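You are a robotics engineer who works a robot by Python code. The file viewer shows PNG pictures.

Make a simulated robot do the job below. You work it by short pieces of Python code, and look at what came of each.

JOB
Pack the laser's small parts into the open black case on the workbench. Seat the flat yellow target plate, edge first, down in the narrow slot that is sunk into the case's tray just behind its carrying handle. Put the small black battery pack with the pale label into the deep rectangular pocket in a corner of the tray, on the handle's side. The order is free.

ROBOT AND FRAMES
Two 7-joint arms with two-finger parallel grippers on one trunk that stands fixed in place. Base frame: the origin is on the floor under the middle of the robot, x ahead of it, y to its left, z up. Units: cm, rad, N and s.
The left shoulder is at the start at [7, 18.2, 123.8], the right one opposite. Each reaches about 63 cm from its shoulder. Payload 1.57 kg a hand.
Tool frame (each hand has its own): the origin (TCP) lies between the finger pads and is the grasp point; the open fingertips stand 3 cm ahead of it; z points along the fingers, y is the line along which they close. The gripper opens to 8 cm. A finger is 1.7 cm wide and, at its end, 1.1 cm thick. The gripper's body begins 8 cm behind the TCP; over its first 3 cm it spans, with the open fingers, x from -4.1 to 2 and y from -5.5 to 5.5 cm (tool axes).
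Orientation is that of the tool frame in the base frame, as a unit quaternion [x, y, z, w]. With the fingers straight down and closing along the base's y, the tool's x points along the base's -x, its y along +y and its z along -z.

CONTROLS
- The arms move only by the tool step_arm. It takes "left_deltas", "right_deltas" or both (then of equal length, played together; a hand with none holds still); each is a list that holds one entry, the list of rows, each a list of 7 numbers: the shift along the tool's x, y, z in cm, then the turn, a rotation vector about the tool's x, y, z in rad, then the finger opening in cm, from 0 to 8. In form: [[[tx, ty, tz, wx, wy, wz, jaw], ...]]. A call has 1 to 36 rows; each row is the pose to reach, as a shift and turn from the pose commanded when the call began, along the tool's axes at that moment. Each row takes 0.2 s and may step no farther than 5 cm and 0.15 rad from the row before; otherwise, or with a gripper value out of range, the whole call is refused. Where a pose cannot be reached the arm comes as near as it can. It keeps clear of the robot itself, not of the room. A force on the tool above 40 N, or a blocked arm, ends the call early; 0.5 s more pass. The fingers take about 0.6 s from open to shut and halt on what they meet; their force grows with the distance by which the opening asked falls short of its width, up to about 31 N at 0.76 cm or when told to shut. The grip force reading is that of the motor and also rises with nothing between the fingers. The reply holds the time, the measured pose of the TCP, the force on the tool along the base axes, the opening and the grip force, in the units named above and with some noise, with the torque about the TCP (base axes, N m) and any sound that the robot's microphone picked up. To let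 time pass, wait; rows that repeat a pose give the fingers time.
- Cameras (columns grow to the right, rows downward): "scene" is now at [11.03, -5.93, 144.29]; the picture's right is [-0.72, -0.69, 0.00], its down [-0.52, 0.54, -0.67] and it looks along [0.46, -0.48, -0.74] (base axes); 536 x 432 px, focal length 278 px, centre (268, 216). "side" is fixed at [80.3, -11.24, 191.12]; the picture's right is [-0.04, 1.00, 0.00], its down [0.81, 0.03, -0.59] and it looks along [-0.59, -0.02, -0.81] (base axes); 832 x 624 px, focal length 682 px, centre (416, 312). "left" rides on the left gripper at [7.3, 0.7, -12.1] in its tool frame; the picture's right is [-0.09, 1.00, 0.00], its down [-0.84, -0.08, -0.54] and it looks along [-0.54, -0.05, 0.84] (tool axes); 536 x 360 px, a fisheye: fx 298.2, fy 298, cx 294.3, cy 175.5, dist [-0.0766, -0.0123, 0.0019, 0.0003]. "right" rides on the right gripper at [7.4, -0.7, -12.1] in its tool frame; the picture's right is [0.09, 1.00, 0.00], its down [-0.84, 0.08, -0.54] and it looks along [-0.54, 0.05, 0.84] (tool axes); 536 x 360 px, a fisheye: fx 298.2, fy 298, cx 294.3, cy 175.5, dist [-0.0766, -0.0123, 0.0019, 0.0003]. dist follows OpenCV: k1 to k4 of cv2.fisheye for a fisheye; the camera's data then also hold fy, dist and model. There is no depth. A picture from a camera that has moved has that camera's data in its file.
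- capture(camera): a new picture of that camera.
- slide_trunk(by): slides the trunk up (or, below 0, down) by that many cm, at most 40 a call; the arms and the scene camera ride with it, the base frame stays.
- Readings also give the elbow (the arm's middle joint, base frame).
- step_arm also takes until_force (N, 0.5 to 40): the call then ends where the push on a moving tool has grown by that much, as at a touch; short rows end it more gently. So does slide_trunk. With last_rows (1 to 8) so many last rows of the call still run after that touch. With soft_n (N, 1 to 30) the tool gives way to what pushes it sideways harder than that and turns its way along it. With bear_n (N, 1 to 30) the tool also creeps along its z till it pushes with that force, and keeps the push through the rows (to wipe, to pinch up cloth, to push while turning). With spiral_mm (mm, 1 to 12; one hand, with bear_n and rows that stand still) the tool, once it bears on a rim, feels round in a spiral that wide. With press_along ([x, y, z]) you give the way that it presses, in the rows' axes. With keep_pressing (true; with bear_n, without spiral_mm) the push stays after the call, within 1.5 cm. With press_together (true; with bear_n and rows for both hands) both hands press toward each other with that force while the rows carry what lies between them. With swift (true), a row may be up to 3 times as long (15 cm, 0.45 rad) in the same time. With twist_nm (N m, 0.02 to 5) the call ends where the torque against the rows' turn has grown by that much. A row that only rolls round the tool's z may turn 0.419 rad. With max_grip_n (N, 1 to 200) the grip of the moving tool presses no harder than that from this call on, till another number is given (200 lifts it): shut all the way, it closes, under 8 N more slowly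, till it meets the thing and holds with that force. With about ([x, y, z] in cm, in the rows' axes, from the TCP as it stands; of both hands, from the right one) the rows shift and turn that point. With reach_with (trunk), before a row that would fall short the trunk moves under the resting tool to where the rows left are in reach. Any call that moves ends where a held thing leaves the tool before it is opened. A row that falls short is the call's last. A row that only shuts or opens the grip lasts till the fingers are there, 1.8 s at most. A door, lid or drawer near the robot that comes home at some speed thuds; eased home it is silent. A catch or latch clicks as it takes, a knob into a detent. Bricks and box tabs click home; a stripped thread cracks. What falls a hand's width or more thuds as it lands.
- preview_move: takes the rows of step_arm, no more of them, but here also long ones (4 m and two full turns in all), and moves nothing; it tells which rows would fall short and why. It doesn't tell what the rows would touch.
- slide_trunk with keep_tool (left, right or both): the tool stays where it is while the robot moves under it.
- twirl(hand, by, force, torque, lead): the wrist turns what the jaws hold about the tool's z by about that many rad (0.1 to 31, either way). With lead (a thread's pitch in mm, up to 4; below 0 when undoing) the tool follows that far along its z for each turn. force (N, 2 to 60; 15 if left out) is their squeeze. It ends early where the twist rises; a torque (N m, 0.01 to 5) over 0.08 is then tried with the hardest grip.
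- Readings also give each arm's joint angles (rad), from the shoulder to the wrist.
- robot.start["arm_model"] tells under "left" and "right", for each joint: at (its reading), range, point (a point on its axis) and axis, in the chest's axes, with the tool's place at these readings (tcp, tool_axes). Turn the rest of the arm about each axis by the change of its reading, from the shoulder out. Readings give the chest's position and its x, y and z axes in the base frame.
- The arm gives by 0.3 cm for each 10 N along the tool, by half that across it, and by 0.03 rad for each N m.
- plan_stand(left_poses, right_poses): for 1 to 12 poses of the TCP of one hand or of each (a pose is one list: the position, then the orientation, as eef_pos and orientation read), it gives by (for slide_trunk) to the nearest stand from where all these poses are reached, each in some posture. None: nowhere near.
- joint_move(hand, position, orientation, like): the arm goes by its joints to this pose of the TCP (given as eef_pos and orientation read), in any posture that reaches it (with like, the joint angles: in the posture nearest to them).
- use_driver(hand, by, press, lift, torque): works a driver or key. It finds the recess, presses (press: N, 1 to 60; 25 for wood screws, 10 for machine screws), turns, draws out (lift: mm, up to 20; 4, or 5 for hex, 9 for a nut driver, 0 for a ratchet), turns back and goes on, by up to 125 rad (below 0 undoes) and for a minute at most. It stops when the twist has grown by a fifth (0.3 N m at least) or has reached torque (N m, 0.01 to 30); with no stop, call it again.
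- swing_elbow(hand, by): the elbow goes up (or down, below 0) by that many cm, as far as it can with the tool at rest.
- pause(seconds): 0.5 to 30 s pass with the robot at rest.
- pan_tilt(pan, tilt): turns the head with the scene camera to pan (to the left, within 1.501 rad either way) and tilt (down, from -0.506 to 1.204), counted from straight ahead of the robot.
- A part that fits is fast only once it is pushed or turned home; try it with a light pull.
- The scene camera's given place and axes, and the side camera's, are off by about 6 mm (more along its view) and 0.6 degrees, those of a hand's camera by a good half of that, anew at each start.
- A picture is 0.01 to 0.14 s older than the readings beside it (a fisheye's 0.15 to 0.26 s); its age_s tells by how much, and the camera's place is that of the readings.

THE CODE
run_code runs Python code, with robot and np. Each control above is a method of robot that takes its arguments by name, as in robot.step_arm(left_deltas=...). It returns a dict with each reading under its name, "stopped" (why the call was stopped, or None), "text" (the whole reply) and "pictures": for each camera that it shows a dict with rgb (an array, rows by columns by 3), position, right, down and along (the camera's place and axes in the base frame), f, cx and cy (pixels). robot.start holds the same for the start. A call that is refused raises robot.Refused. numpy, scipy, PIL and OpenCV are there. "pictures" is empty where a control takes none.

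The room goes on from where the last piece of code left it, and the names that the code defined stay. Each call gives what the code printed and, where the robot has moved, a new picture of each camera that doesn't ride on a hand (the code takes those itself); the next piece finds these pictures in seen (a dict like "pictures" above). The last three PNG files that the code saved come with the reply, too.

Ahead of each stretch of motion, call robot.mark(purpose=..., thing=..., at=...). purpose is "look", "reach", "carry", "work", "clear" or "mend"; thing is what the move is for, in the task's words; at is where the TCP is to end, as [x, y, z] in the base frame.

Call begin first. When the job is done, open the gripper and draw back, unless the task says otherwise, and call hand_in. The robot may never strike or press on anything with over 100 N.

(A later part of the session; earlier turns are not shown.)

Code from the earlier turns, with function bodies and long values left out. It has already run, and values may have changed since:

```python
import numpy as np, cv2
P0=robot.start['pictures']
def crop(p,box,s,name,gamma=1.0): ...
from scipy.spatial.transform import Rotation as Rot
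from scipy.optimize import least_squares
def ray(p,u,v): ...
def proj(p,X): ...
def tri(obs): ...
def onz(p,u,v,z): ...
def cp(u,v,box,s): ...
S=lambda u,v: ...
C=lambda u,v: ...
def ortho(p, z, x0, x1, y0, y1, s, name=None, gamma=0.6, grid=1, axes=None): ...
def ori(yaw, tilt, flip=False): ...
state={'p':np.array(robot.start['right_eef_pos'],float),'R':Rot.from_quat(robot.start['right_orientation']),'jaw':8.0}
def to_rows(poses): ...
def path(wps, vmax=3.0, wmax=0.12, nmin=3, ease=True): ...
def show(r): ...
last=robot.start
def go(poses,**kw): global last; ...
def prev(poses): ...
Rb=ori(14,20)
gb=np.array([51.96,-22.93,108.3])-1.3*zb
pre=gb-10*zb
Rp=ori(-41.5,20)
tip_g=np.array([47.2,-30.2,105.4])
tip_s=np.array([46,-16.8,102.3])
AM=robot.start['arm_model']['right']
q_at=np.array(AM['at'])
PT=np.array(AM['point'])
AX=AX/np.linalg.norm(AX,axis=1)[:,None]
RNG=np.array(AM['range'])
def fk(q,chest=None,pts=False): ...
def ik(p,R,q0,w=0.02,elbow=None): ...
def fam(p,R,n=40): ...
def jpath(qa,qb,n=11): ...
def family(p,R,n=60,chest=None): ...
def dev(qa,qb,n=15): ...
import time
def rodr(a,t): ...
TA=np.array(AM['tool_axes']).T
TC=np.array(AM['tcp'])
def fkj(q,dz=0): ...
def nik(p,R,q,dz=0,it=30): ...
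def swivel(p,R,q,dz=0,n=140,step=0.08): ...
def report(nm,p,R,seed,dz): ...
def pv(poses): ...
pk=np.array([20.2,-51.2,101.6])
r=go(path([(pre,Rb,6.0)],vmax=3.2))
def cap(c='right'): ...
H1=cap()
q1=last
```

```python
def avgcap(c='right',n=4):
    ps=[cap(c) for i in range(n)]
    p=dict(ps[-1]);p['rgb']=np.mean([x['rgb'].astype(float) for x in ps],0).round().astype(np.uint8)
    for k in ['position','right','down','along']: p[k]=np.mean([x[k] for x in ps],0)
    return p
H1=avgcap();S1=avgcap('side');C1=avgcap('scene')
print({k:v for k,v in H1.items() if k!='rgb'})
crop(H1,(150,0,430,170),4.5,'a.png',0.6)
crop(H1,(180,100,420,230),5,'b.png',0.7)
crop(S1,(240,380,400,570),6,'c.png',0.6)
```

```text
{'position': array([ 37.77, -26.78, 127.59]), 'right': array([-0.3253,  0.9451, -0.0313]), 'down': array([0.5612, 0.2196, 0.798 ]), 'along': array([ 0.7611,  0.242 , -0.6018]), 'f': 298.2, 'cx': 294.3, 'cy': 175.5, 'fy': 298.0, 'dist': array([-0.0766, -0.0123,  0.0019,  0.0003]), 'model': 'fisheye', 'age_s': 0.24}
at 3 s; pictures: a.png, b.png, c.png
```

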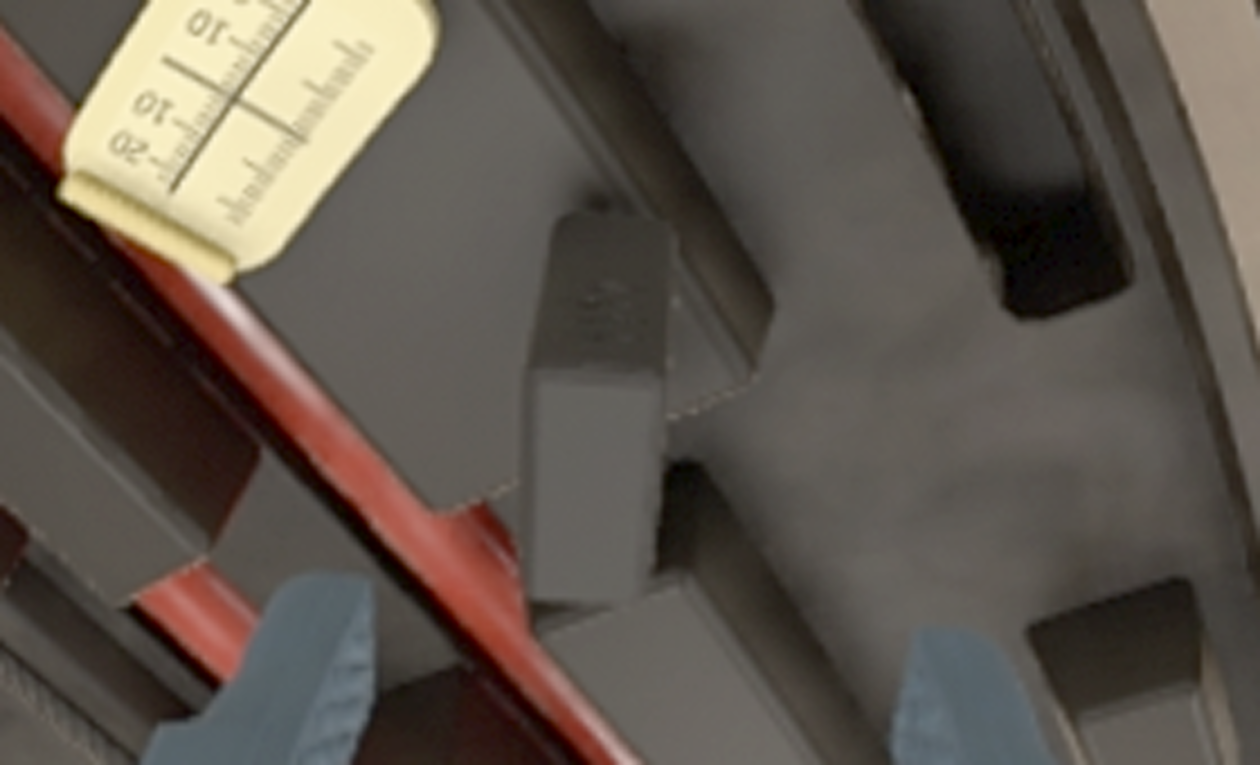

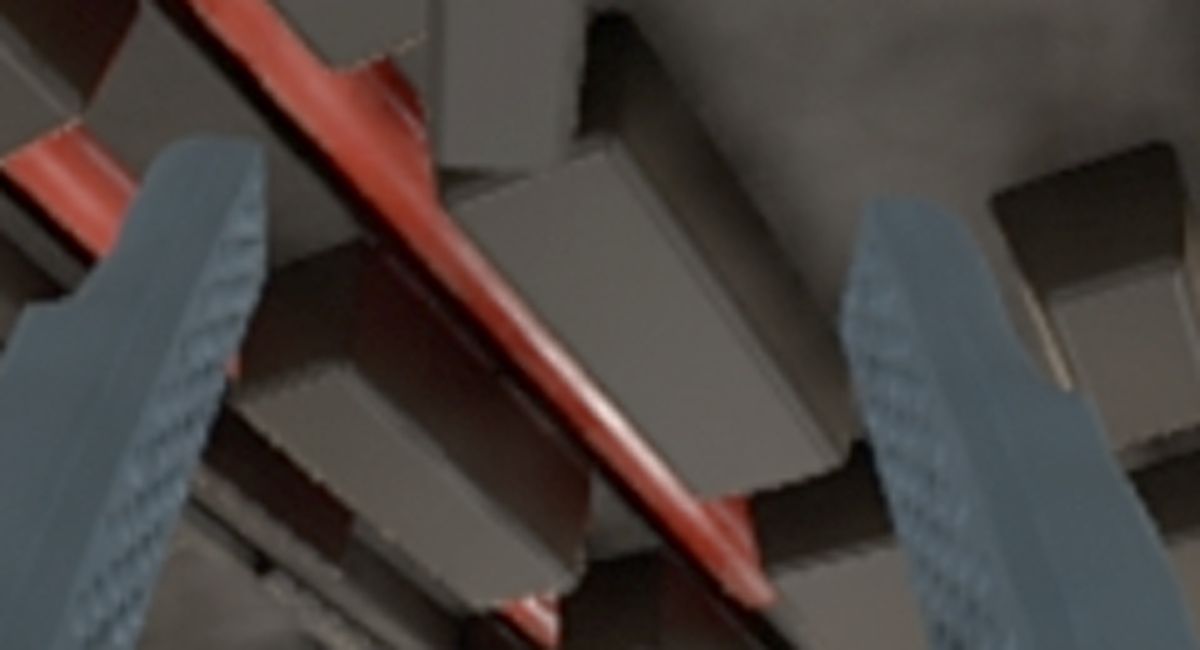

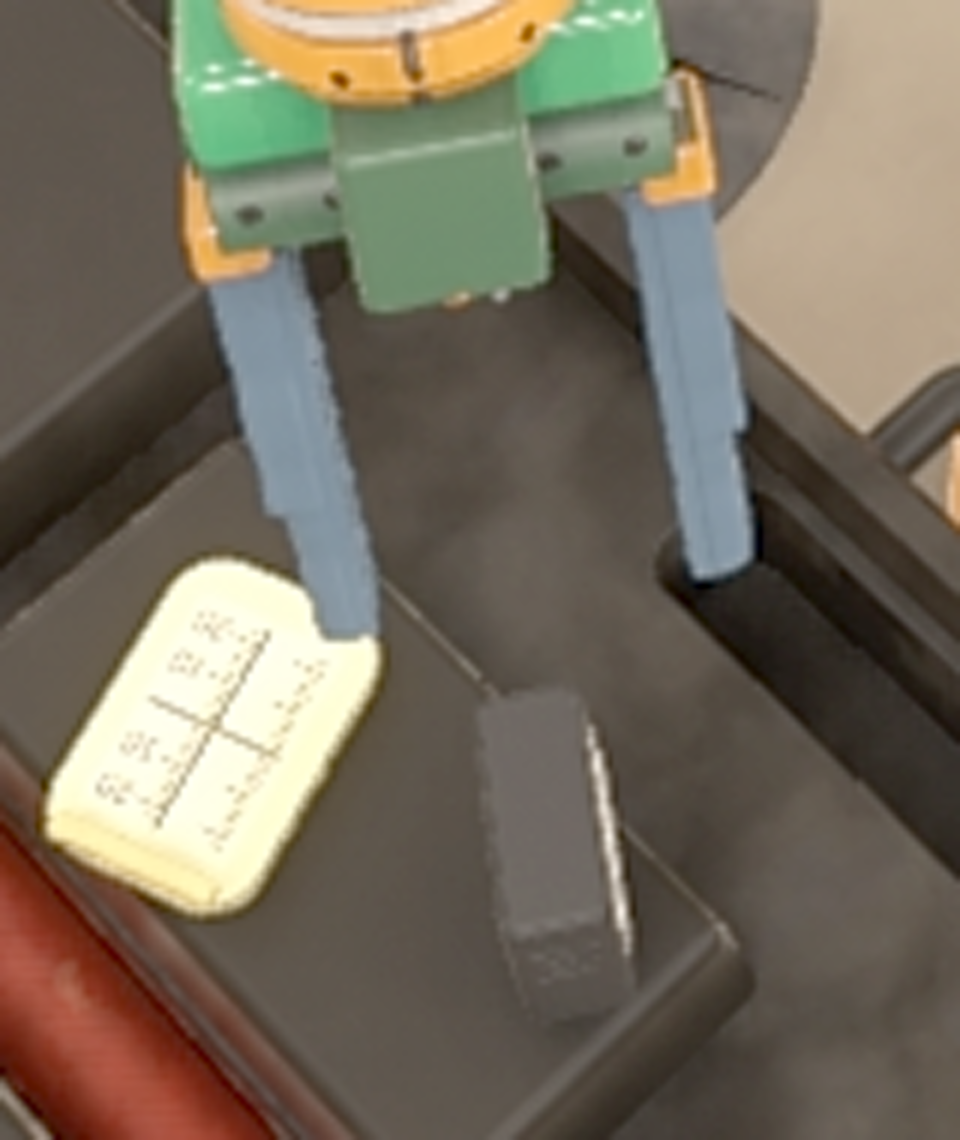

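```python
views={'H0':(P0['right'],'hand',robot.start),'H1':(H1,'hand',q1),'S':(S1,'side',None),'C':(P0['scene'],'scene',None)}
def A_(u,v): return ('H1',)+cp(u,v,(150,0),4.5)
def Z_(u,v): return ('H0',)+cp(u,v,(240,180),8)
def S_(u,v): return ('S',)+cp(u,v,(240,380),6)
def S0(u,v): return ('S',)+cp(u,v,(220,440),6)
def C_(u,v): return ('C',)+cp(u,v,(140,150),9)
OBS={
'b_nr':[A_(532,370),Z_(708,760),S_(480,707),C_(438,240)],
'b_nl':[A_(665,374),Z_(832,752),S_(578,692),C_(378,302)],
'b_fr':[A_(527,600),S_(507,933),C_(262,180)],
'b_fl':[A_(650,600),S_(603,915),C_(207,243)],
'b_bot_nl':[A_(675,222),Z_(795,555),C_(405,485)],
'p_c':[A_(232,100),Z_(375,525),S_(215,728)],
'p_far':[A_(171,192),Z_(328,592),S_(158,826)],
'p_near':[Z_(428,452),S_(268,630)],
'p_r':[A_(165,60),S_(152,697)],
'p_l':[A_(302,143),S_(272,755)],
'blk_nl':[A_(755,377),Z_(890,660),S0(843,572),C_(250,480)],
'blk_nl_bot':[A_(775,305),Z_(897,540),C_(258,598)],
'blk_fl':[A_(440,515),Z_(615,795),S0(555,843)],
'blk_nr':[Z_(362,215),S0(358,80)],
'slot_fl':[A_(1015,320),S0(1128,552),C_(105,772)],
'slot_nl':[A_(1133,283),S0(1218,465)],
'slot_fr':[Z_(848,188),S0(772,205),C_(630,745)],
}
def adj(p,c):
    # c: 3 shift (camera axes, cm), 3 rot (camera axes, rad)
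    M=np.stack([p['right'],p['down'],p['along']],1)
    U,_,Vt=np.linalg.svd(M);M=U@Vt
    q=dict(p);q['position']=np.array(p['position'])+M@c[:3]
    M2=M@Rot.from_rotvec(c[3:]).as_matrix()
    q['right'],q['down'],q['along']=M2[:,0],M2[:,1],M2[:,2];return q
TOOLOBS=[]
def bundle(verbose=True,extra=None):
    names=list(OBS);grp=['hand','side','scene'];hv=[k for k in views if views[k][1]=='hand']
    X0=np.array([tri([(views[k][0],u,v) for k,u,v in OBS[n]])[0] for n in names])
    def cams(x):
        cs={g:x[6*i:6*i+6] for i,g in enumerate(grp)}
        per={k:x[18+6*i:24+6*i] for i,k in enumerate(hv)}
        return cs,{k:adj(v[0],cs[v[1]]+(per[k] if k in per else 0)) for k,v in views.items()}
    o=18+6*len(hv)
    def f(x):
        cs,V=cams(x);X=x[o:].reshape(-1,3);e=[]
        for n,Xi in zip(names,X):
            for k,u,v in OBS[n]: e.append((proj(V[k],Xi)-[u,v])/0.8)
        e.append(x[:3]/0.2);e.append(x[3:6]/0.0035)
        for i in (6,12): e.append(x[i:i+3]/np.array([.35,.35,.6]));e.append(x[i+3:i+6]/0.006)
        for i in range(len(hv)): e.append(x[18+6*i:21+6*i]/0.05);e.append(x[21+6*i:24+6*i]/0.002)
        if extra: e.append(extra(dict(zip(names,X)),V,cs))
        return np.concatenate(e)
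    s=least_squares(f,np.r_[np.zeros(o),X0.ravel()],loss='soft_l1',f_scale=1.5,x_scale='jac')
    cs,V=cams(s.x);X=dict(zip(names,s.x[o:].reshape(-1,3)))
    if verbose:
        for g_ in grp: print(g_,cs[g_][:3].round(2),np.degrees(cs[g_][3:]).round(2))
        for n in names: print(n,X[n].round(2),[ (k,round(float(np.linalg.norm(proj(V[k],X[n])-[u,v])),1)) for k,u,v in OBS[n]])
    return cs,V,X
cs,V,X=bundle()
pm=np.array(q1['right_eef_pos']);Rm=Rot.from_quat(q1['right_orientation'])
for t in [[0,-3,3],[0,3,3],[.5,-3,3],[.5,3,3],[-.5,-3,3],[-.5,3,3]]:
    W=pm+Rm.apply(t)
    print(t,((proj(H1,W)-[180,100]+.5)*5).round(0),((proj(V['H1'],W)-[180,100]+.5)*5).round(0),'side',((proj(S1,W)-[240,380]+.5)*6).round(0),((proj(V['S'],W)-[240,380]+.5)*6).round(0))
```

```text
hand [ 0.03 -0.06  0.29] [ 0.15  0.08 -0.12]
side [-0.14 -0.16  0.3 ] [ 0.33 -0.57 -0.1 ]
scene [ 0.29 -0.24 -0.55] [0.26 0.2  0.12]
b_nr [ 49.6  -25.16 110.8 ] [('H1', 0.1), ('H0', 1.0), ('S', 0.5), ('C', 0.7)]
b_nl [ 49.11 -23.2  110.69] [('H1', 0.5), ('H0', 1.3), ('S', 0.4), ('C', 0.4)]
b_fr [ 54.21 -23.92 110.97] [('H1', 0.3), ('S', 0.3), ('C', 1.1)]
b_fl [ 53.65 -21.94 110.76] [('H1', 0.9), ('S', 1.6), ('C', 1.4)]
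b_bot_nl [ 49.25 -23.11 105.41] [('H1', 0.8), ('H0', 0.7), ('C', 2.0)]
p_c [ 48.53 -31.55 106.1 ] [('H1', 0.1), ('H0', 0.3), ('S', 0.2)]
p_far [ 50.7  -32.37 106.1 ] [('H1', 0.4), ('H0', 0.7), ('S', 0.2)]
p_near [ 46.32 -30.74 106.2 ] [('H0', 0.3), ('S', 0.2)]
p_r [ 47.91 -32.96 106.14] [('H1', 0.1), ('S', 0.1)]
p_l [ 49.1  -30.1  106.21] [('H1', 0.4), ('S', 0.6)]
blk_nl [ 52.13 -20.41 105.38] [('H1', 0.8), ('H0', 1.9), ('S', 0.9), ('C', 0.7)]
blk_nl_bot [ 52.15 -19.82 102.1 ] [('H1', 0.3), ('H0', 0.5), ('C', 0.4)]
blk_fl [ 57.86 -25.53 105.35] [('H1', 0.3), ('H0', 0.6), ('S', 0.5)]
blk_nr [ 41.53 -32.36 105.3 ] [('H0', 0.3), ('S', 0.3)]
slot_fl [ 50.35 -14.59 101.93] [('H1', 0.4), ('S', 0.8), ('C', 0.4)]
slot_nl [ 48.26 -12.58 101.82] [('H1', 0.2), ('S', 0.2)]
slot_fr [ 42.69 -23.05 101.96] [('H0', 0.3), ('S', 0.3), ('C', 0.1)]
[0, -3, 3] [294. 177.] [289. 180.] side [340. 595.] [383. 629.]
[0, 3, 3] [819. 221.] [823. 225.] side [649. 535.] [693. 570.]
[0.5, -3, 3] [294. 137.] [289. 139.] side [339. 576.] [382. 610.]
[0.5, 3, 3] [826. 182.] [830. 186.] side [646. 517.] [690. 552.]
[-0.5, -3, 3] [293. 216.] [288. 219.] side [342. 614.] [385. 649.]
[-0.5, 3, 3] [811. 259.] [815. 264.] side [652. 554.] [696. 590.]
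at 3 s; pictures: none, as the robot has not moved
```

```python
def toolcam(p,rd):
    pm=np.array(rd['right_eef_pos']);Rm=Rot.from_quat(rd['right_orientation']).inv()
    q=dict(p);q['position']=Rm.apply(np.array(p['position'])-pm)
    for k in ['right','down','along']: q[k]=Rm.apply(p[k])
    return q
TCAM=toolcam(H1,q1);print({k:np.round(TCAM[k],3) for k in ['position','right','down','along']})
def ony(p,u,v,y):
    o,d=ray(p,u,v);return (o+d*(y-o[1])/d[1]).round(2)
for (u,v),y in [((262,147),-3),((268,270),-3),((235,370),-3),((130,650),-3),((200,260),-3),((70,630),-3),((875,200),3),((843,325),3),((930,650),3),((990,630),3)]:
    print(u,v,ony(TCAM,*cp(u,v,(180,100),5),y))
crop(H1,(100,110,280,320),5,'a.png',0.8)
crop(H1,(320,120,480,330),5,'b.png',0.8)
crop(P0['scene'],(310,60,420,170),8,'c.png',0.8)
```

```text
{'position': array([  7.285,  -0.504, -12.102]), 'right': array([0.095, 0.996, 0.   ]), 'down': array([-0.836,  0.08 , -0.542]), 'along': array([-0.54 ,  0.051,  0.84 ])}
262 147 [ 1.23 -3.    1.07]
268 270 [-0.33 -3.    1.39]
235 370 [-0.42 -3.   -0.43]
130 650 [-0.13 -3.   -4.62]
200 260 [ 1.46 -3.   -1.7 ]
70 630 [ 1.11 -3.   -5.76]
875 200 [1.37 3.   0.75]
843 325 [-0.18  3.    0.97]
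930 650 [-0.25  3.   -3.85]
990 630 [ 0.8   3.   -4.77]
at 3 s; pictures: a.png, b.png, c.png
```

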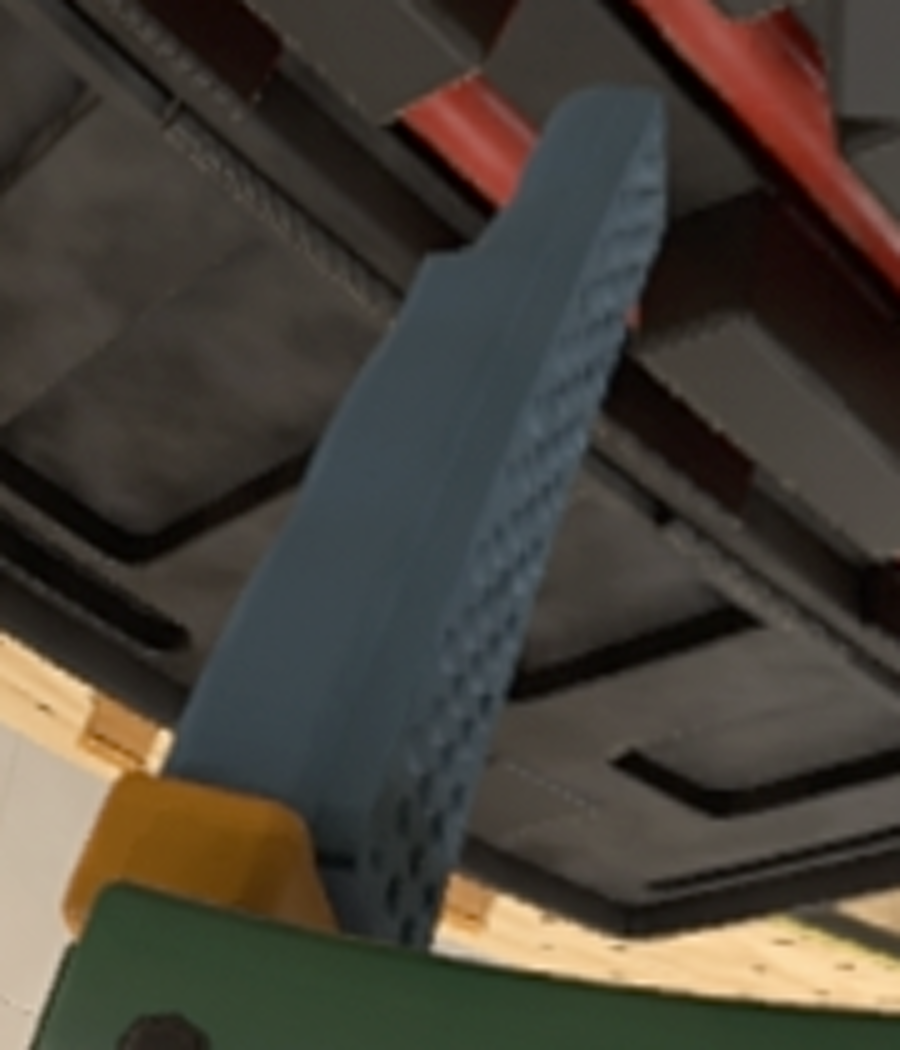

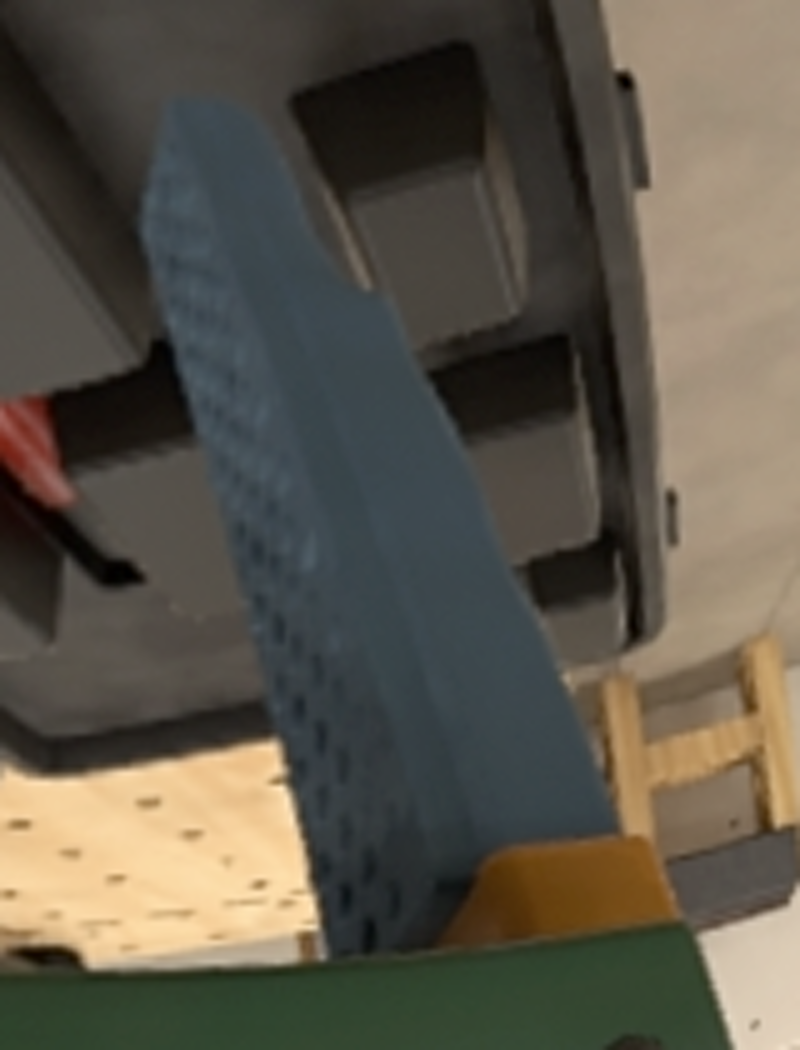

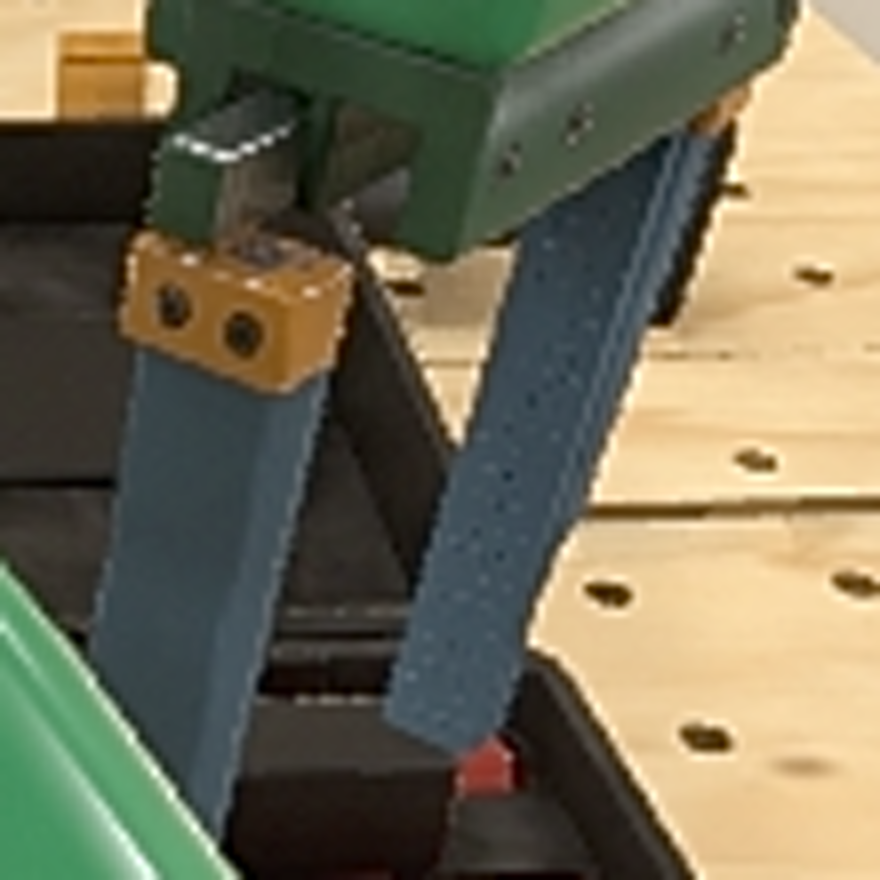

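```python
r=robot.capture(camera='right');print(r.keys());print(r['text'])
ps=[cap() for i in range(6)]
print(np.array([p['position'] for p in ps]));print(np.array([p['along'] for p in ps]))
print(toolcam(P0['right'],robot.start)['position'], state['p'])
print(state['R'].inv().apply(np.mean([p['position'] for p in ps],0)-state['p']))
TS=toolcam(adj(P0['scene'],cs['scene']),robot.start)
for u,v in [(385,722),(460,755)]: print(ony(TS,*cp(u,v,(310,60),8),-4),ony(TS,*cp(u,v,(310,60),8),-4.25))
```

```text
dict_keys(['stopped', 'text', 'taken', 'pictures'])
taken
[[ 37.77 -26.78 127.59]
 [ 37.77 -26.78 127.59]
 [ 37.77 -26.78 127.59]
 [ 37.77 -26.78 127.59]
 [ 37.77 -26.78 127.59]
 [ 37.77 -26.78 127.59]]
[[ 0.7611  0.242  -0.6018]
 [ 0.7611  0.242  -0.6018]
 [ 0.7611  0.242  -0.6018]
 [ 0.7611  0.242  -0.6018]
 [ 0.7611  0.242  -0.6018]
 [ 0.7611  0.242  -0.6018]]
[  7.29127413  -0.65413363 -12.17745173] [ 48.20997428 -23.86498642 118.91852661]
[  7.21581491  -0.30276685 -11.85433107]
[-0.84 -4.    2.65] [-0.95 -4.25  2.82]
[ 0.55 -4.    2.62] [ 0.46 -4.25  2.8 ]
at 3 s; pictures: none, as the robot has not moved
```

```python
MT=np.array([7.36,-0.67,-12.12])
Mq=np.stack([TCAM['right'],TCAM['down'],TCAM['along']],1)
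T0=toolcam(P0['right'],robot.start);Mq=(Mq+np.stack([T0['right'],T0['down'],T0['along']],1))/2
MR=Rot.from_matrix(Mq)
def toolpose(p):
    Rc=Rot.from_matrix(np.stack([p['right'],p['down'],p['along']],1));R=Rc*MR.inv()
    return np.array(p['position'])-R.apply(MT),R
def sync(p=None):
    p=cap() if p is None else p
    pp,R=toolpose(p);print('sync',(pp-state['p']).round(2),np.degrees((R*state['R'].inv()).as_rotvec()).round(2));state.update(p=pp,R=R)
sync(H1)
Rb=ori(15.3,20);zb=Rb.apply([0,0,1])
gb=np.array([51.64,-23.55,109.0])-1.0*zb
print(gb)
robot.mark(purpose="reach",thing="battery pack",at=[float(v) for v in gb.round(1)])
ps=path([(gb,Rb,4.5)],vmax=2.0)
r=go(ps)
H2=avgcap(n=2);q2=last
crop(H2,(0,0,536,360),2.2,'a.png',0.7)
print(toolpose(H2)[0])
```

```text
sync [ 0.16  0.42 -0.16] [ 0.08 -0.18 -0.03]
[ 51.31010193 -23.6402499  109.93969262]
stopped None t 5.0
   right_eef_pos [51.28, -24.26, 110.26]
   right_orientation [-0.128, 0.977, 0.022, 0.169]
   right_force [0.9, 0.4, 1.5]
   right_torque [0.0, -0.01, 0.02]
   right_opening 4.48
   right_grasp_force 0.0
   right_joint angles [1.742, -0.307, 1.571, 1.073, 1.749, 1.515, 2.117]
   right_elbow [28.72, -13.71, 127.57]
   chest position [0.23, 0.12, 123.84]
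   ["right joints allow a turn about the tool's z of: [0.873, -5.236]"]
   err [-0.03 -0.62  0.32] [-0.11  0.36 -0.37]
[ 51.32900541 -24.01708473 110.16014297]
at 5 s; pictures: scene, side, a.png
```

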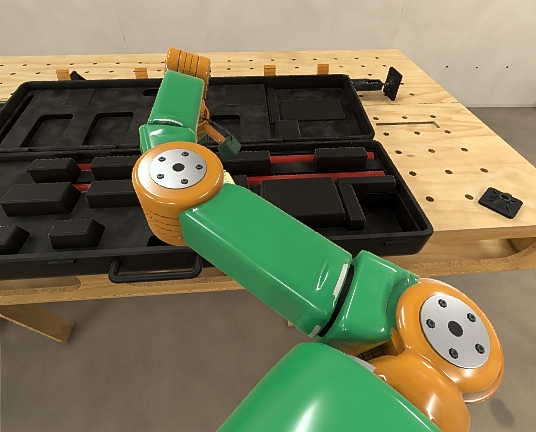

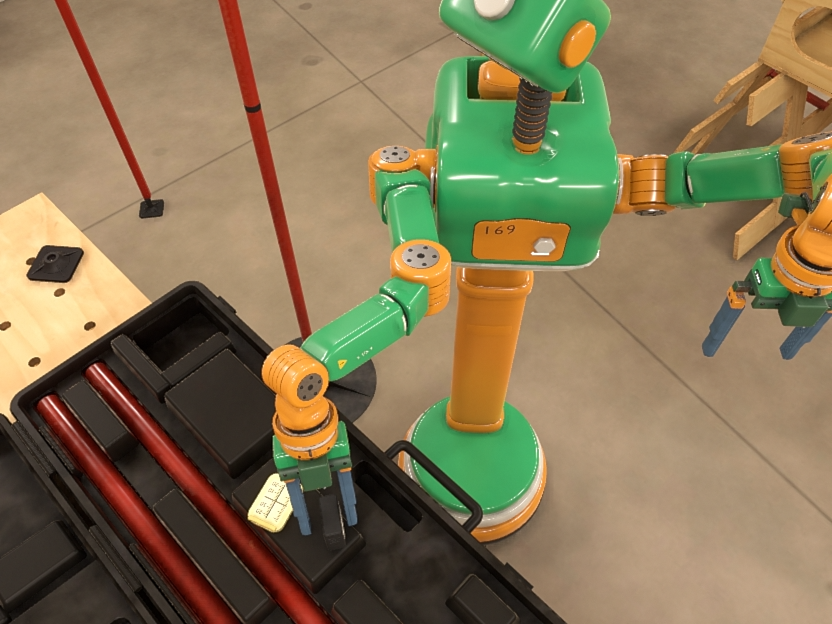

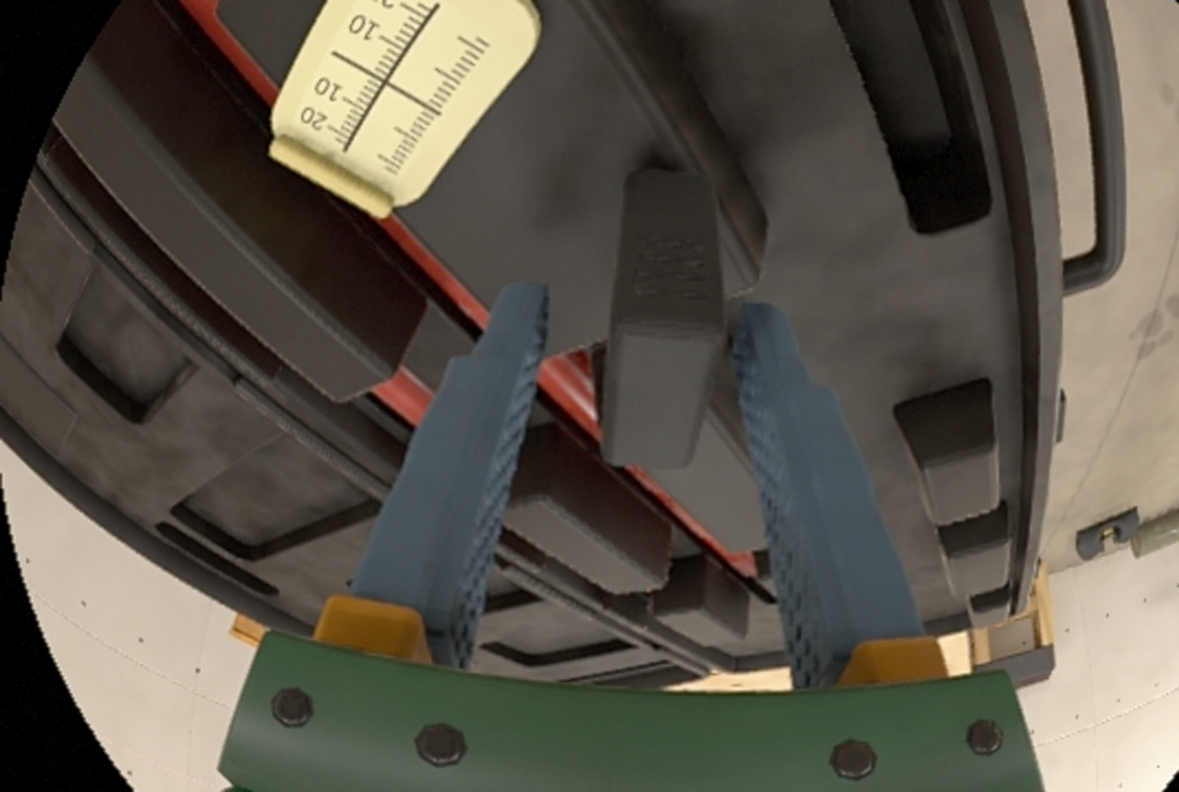

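```python
state.update(p=gb-np.array([0.16,0.42,-0.16]),R=Rot.from_rotvec(np.radians([0.08,-0.18,-0.03])).inv()*Rb)
def go(poses,**kw):
    global last
    r=robot.step_arm(right_deltas=[to_rows(poses)],**kw)
    last=r
    pm=np.array(r['right_eef_pos'],float);Rm=Rot.from_quat(r['right_orientation'])
    if r['stopped'] is None and np.linalg.norm(pm-poses[-1][0])<1.0:
        state.update(p=poses[-1][0],R=poses[-1][1],jaw=poses[-1][2])
    else:
        state.update(p=pm,R=Rm,jaw=poses[-1][2]);print('STATE FROM MEASURED')
    show(r);print('   err',(pm-poses[-1][0]).round(2),np.degrees((Rm*poses[-1][1].inv()).as_rotvec()).round(2))
    return r
pg=state['p']+Rb.apply([0,0.48,0])
r=go([(pg,Rb,3.6),(pg,Rb,2.6),(pg,Rb,0.0)])
H3=avgcap(n=2);q3=last
crop(H3,(0,0,536,360),2.2,'a.png',0.7)
print(toolpose(H3)[0])
```

```text
stopped None t 7.2
   right_eef_pos [51.1, -23.64, 110.25]
   right_orientation [-0.13, 0.976, 0.024, 0.172]
   right_force [-0.4, 0.2, 0.1]
   right_torque [0.01, -0.03, -0.02]
   right_opening 2.26
   right_grasp_force 30.6
   right_joint angles [1.744, -0.335, 1.573, 1.115, 1.754, 1.517, 2.1]
   right_elbow [27.99, -13.29, 127.37]
   chest position [0.25, 0.13, 123.84]
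   ["right joints allow a turn about the tool's z of: [0.873, -5.236]"]
   err [ 0.08 -0.04  0.15] [ 0.12  0.03 -0.1 ]
[ 50.95330174 -23.59581302 110.16687803]
at 7 s; pictures: scene, side, a.png
```

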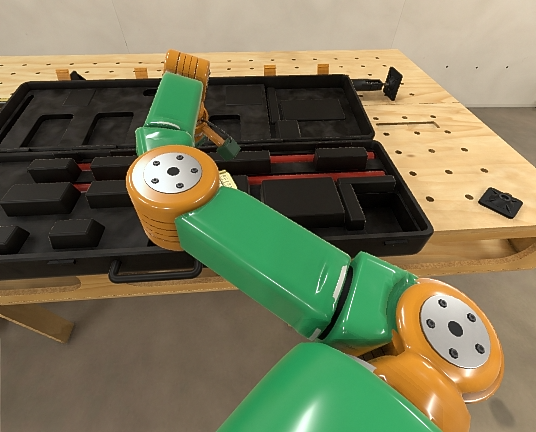

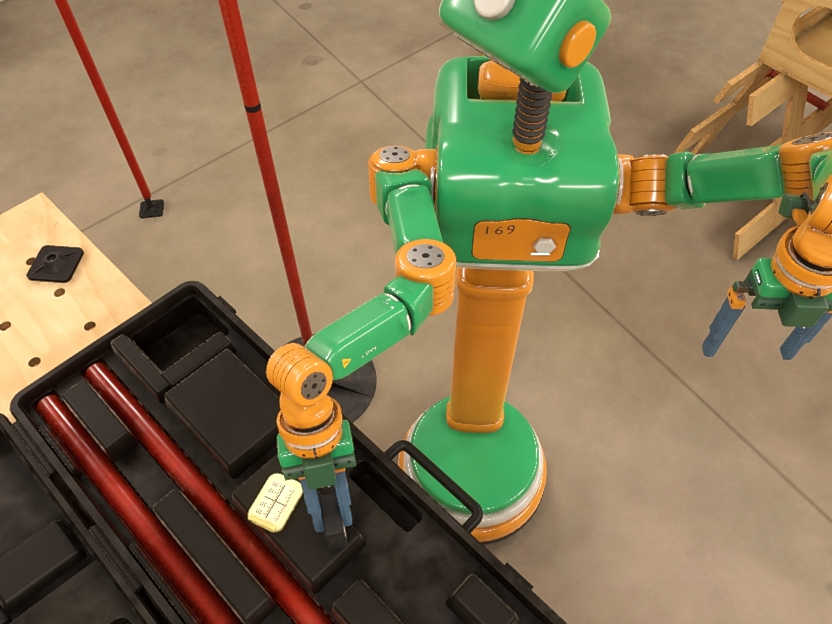

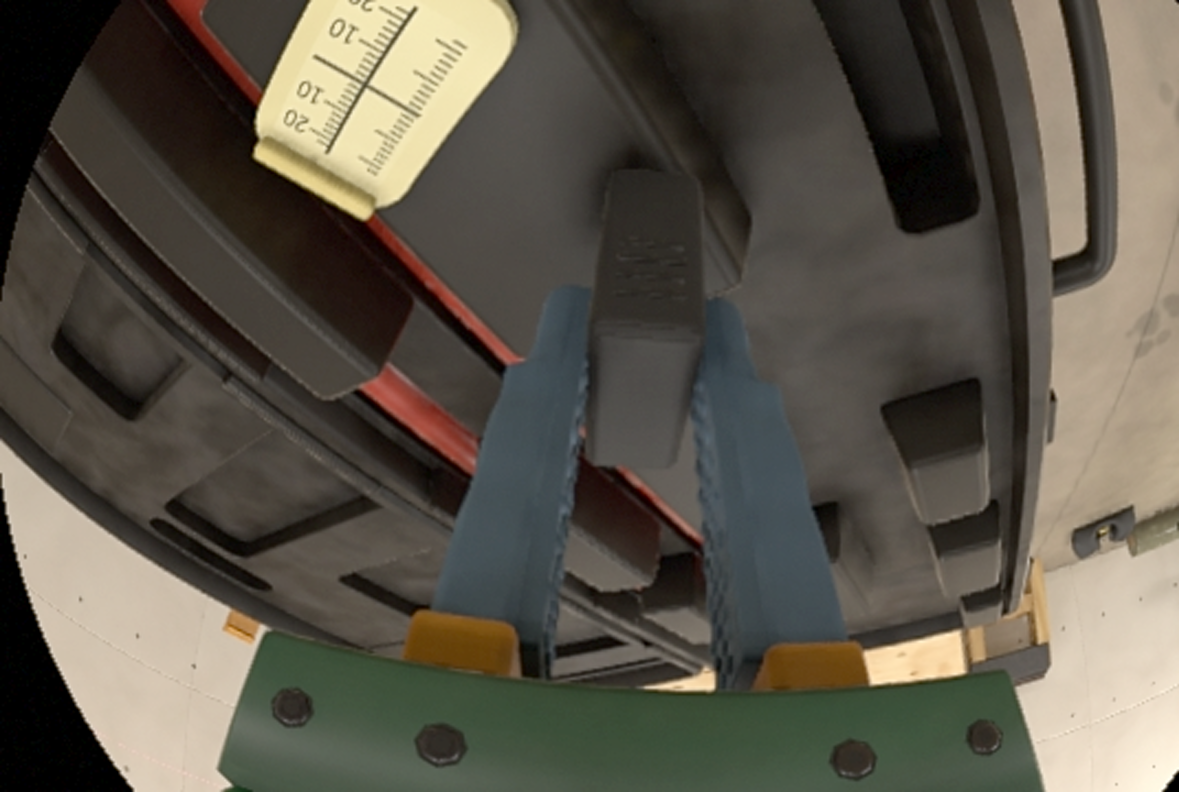

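```python
S3=avgcap('side');C3=avgcap('scene')
ortho(adj(S3,cs['side']),101.95,8,34,-66,-40,36,'a.png',grid=2,gamma=0.5)
ortho(V['H0'],101.95,8,34,-66,-40,36,'b.png',grid=2,gamma=0.5)
ortho(adj(C3,cs['scene']),101.95,8,34,-66,-40,36,'c.png',grid=2,gamma=0.5);
```

```text
at 7 s; pictures: a.png, b.png, c.png
```

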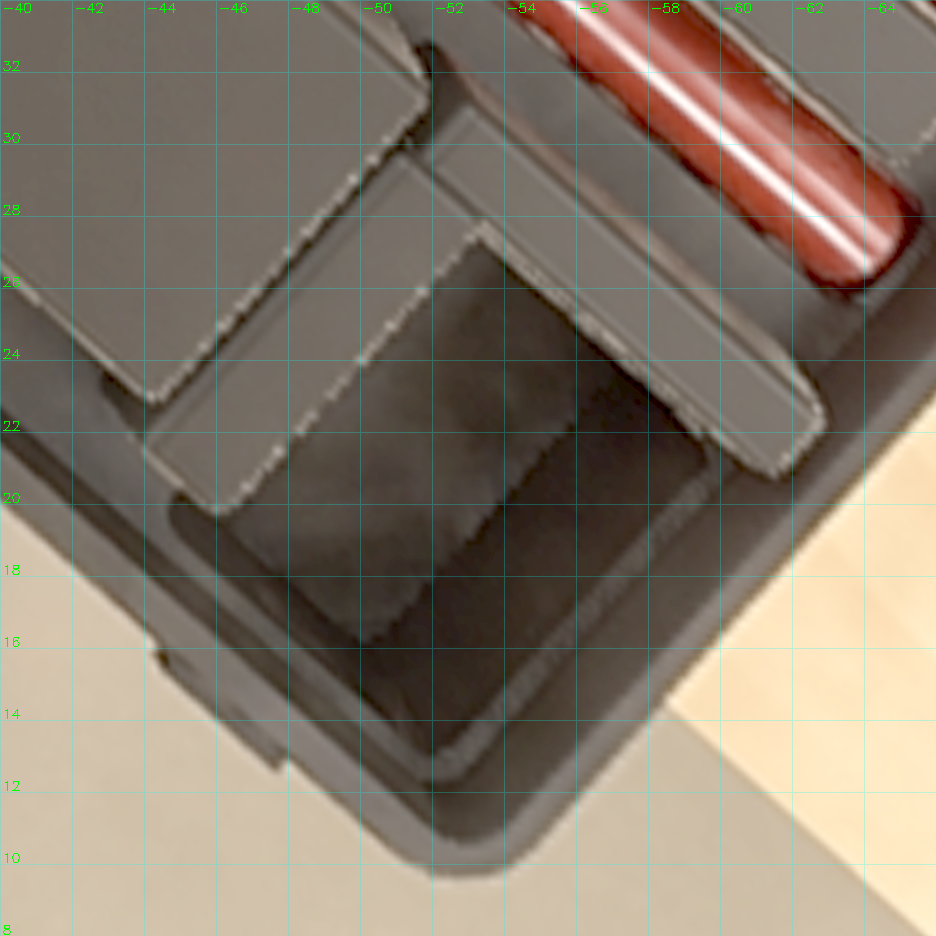

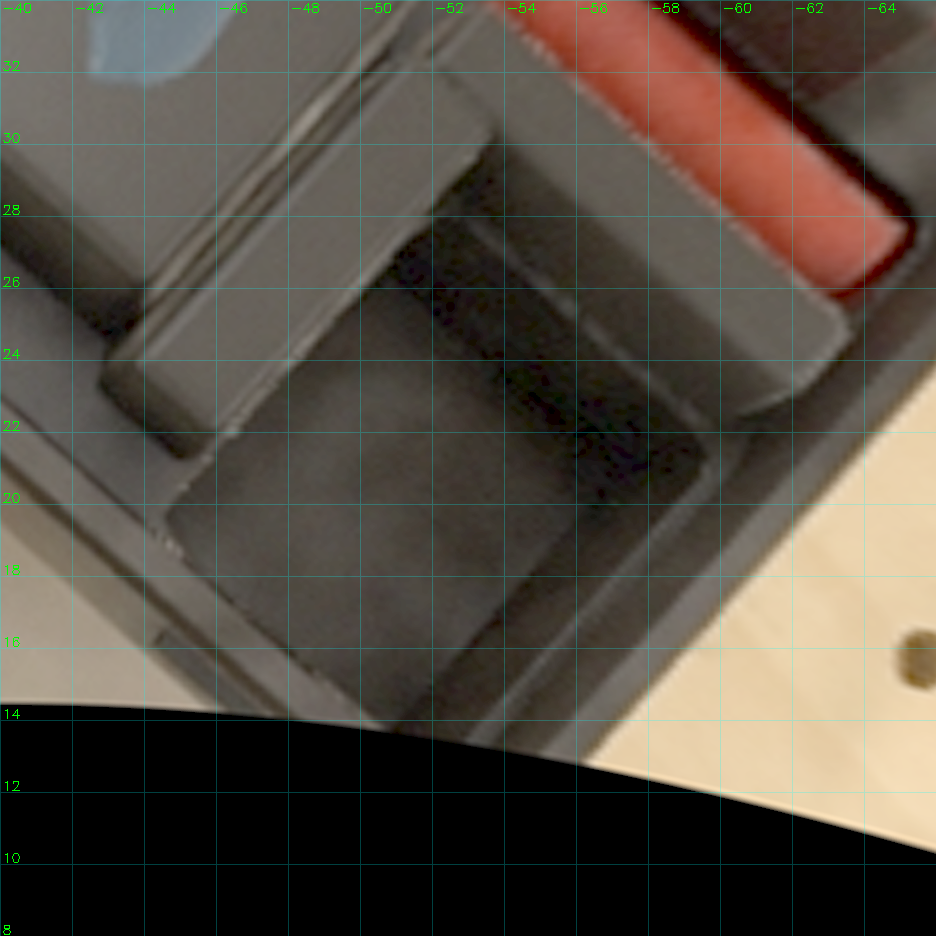

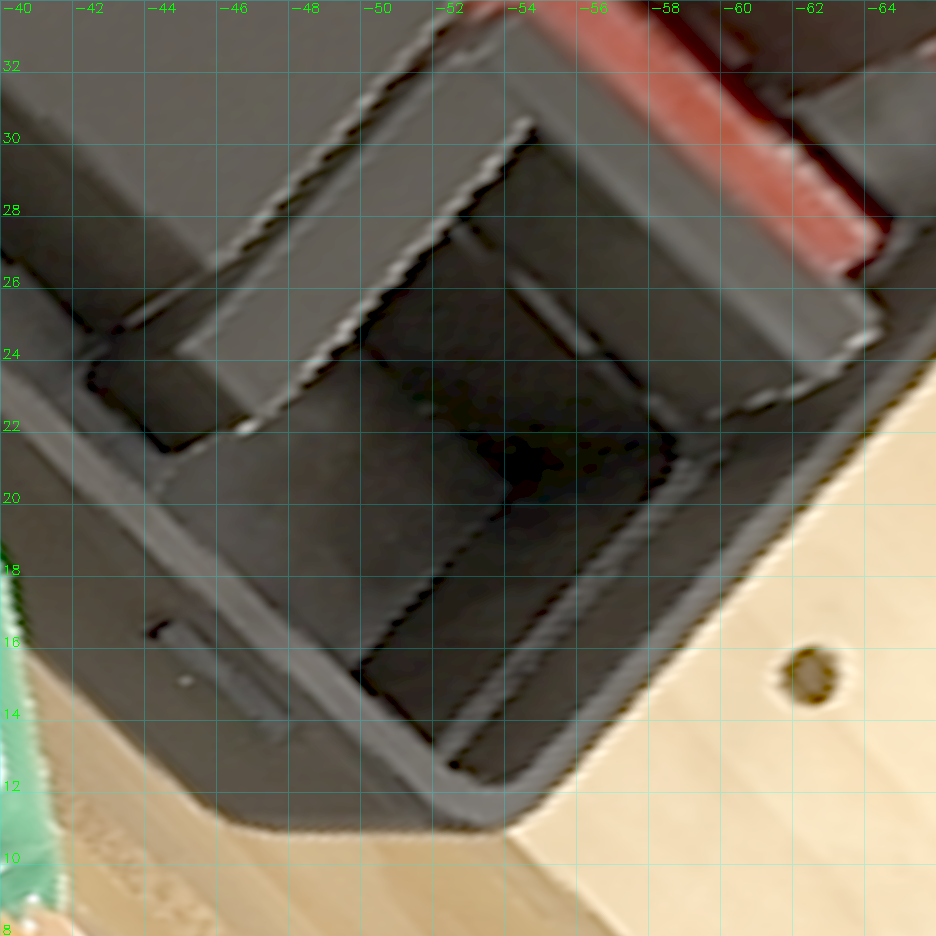

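```python
Rp=ori(-42,20)
pk=np.array([20.0,-51.65,102.2])
p0=state['p']
wps=[(p0+[-0.3,0,4.0],Rb,0),(p0+[-5,-4,6.5],ori(5,20),0),(pk+[3.5,2.5,13.5],ori(-37,20),0),(pk+[0,0,9],Rp,0),(pk+[0,0,1.4],Rp,0)]
ps=path(wps,vmax=3.0);print(len(ps))
t=pv(ps)['text'];print(t)
if t.startswith('every'):
    robot.mark(purpose="carry",thing="battery pack",at=[float(v) for v in pk.round(1)])
    r=go(ps)
    if r['stopped'] is None:
        p1=state['p']
        r=go([(p1+[0,0,-0.35*i],Rp,0) for i in range(1,8)],until_force=3.0)
    H4=avgcap(n=2);q4=last
    crop(H4,(0,0,536,360),2.2,'a.png',0.6)
    print(toolpose(H4)[0])
```

```text
21
every row is in reach
stopped None t 11.8
   right_eef_pos [19.64, -51.84, 103.6]
   right_orientation [0.355, 0.919, -0.062, 0.16]
   right_force [0.5, 0.2, 0.5]
   right_torque [0.01, 0.0, 0.0]
   right_opening 2.26
   right_grasp_force 30.5
   right_joint angles [1.81, 0.473, 1.665, 1.808, 1.765, 1.319, 1.539]
   right_elbow [24.98, -29.99, 127.89]
   chest position [0.29, -0.16, 123.78]
   ["right joints allow a turn about the tool's z of: [1.396, -4.887]"]
   err [-0.36 -0.19 -0.  ] [ 0.15  0.19 -0.25]
STATE FROM MEASURED
stopped stopped in row 5 (right hand): the force on the tool changed by as much as was asked; the commanded pose now lies on the row's line, as far along as the tool got t 13.2
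   right_eef_pos [19.98, -51.81, 102.59]
   right_orientation [0.354, 0.919, -0.063, 0.16]
   right_force [-0.5, 0.1, 1.5]
   right_torque [0.01, 0.02, 0.03]
   right_opening 2.26
   right_grasp_force 31.0
   right_joint angles [1.792, 0.483, 1.703, 1.798, 1.789, 1.297, 1.531]
   right_elbow [24.64, -30.38, 127.49]
   chest position [0.28, -0.15, 123.78]
   ["right joints allow a turn about the tool's z of: [1.396, -4.887]", "stopped in row 5 (right hand): the force on the tool changed by as much as was asked; the commanded pose now lies on the row's line, as far along as the tool got"]
   err [-0.02 -0.16  1.44] [ 0.02  0.24 -0.16]
[ 19.83023212 -51.74933214 102.63151197]
at 13 s; pictures: scene, side, a.png
```

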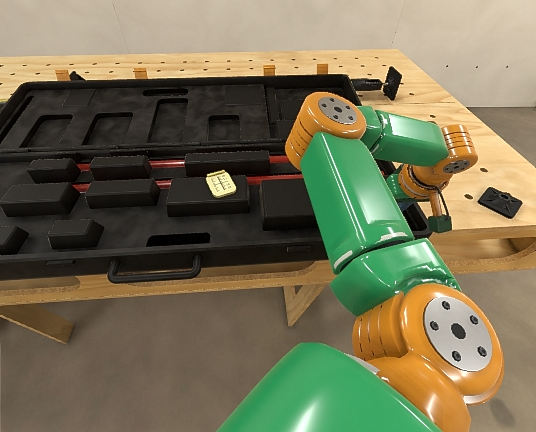

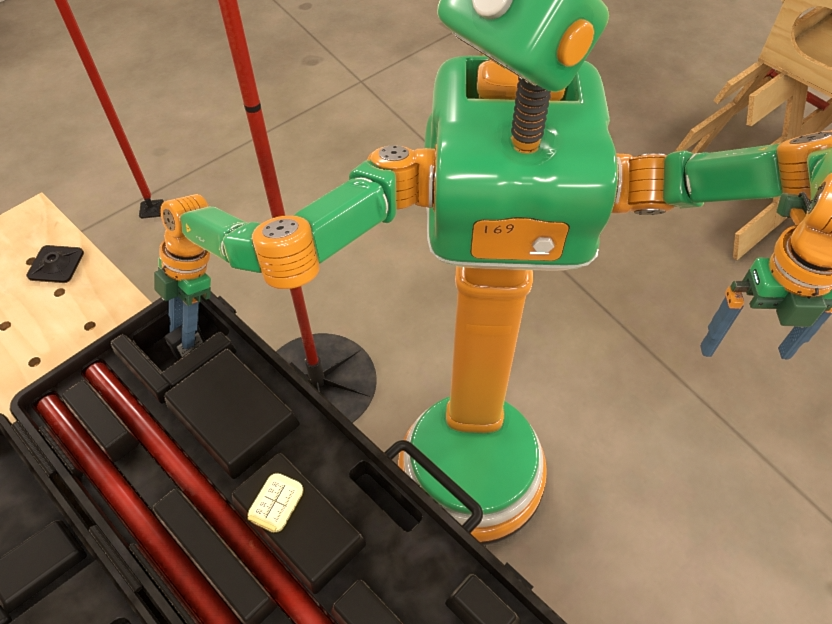

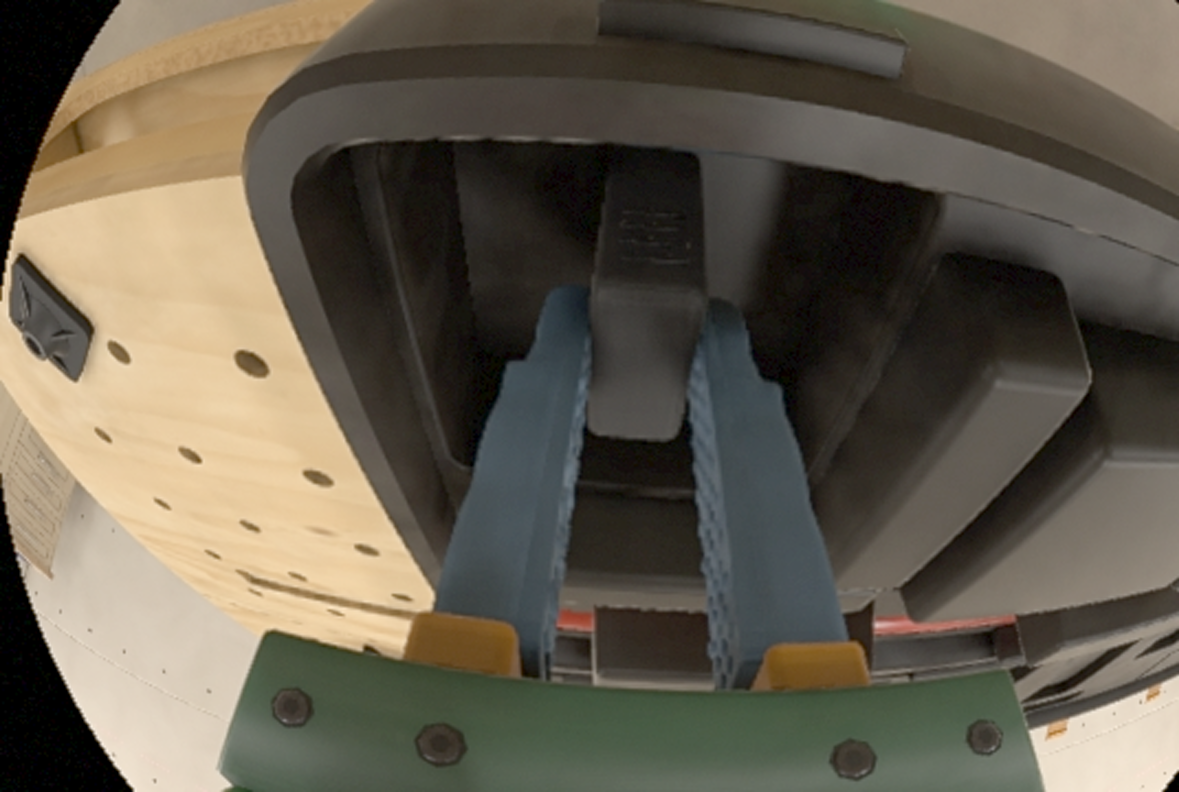

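```python
H4=avgcap(n=6)
a=np.hstack([H3['rgb'][50:240,230:360],H4['rgb'][50:240,230:360]])
crop(a,(0,0,260,190),5,'a.png',0.5)
S4=avgcap('side',6)
crop(S4,(130,270,250,390),9,'b.png',0.5)
```

```text
at 13 s; pictures: a.png, b.png
```

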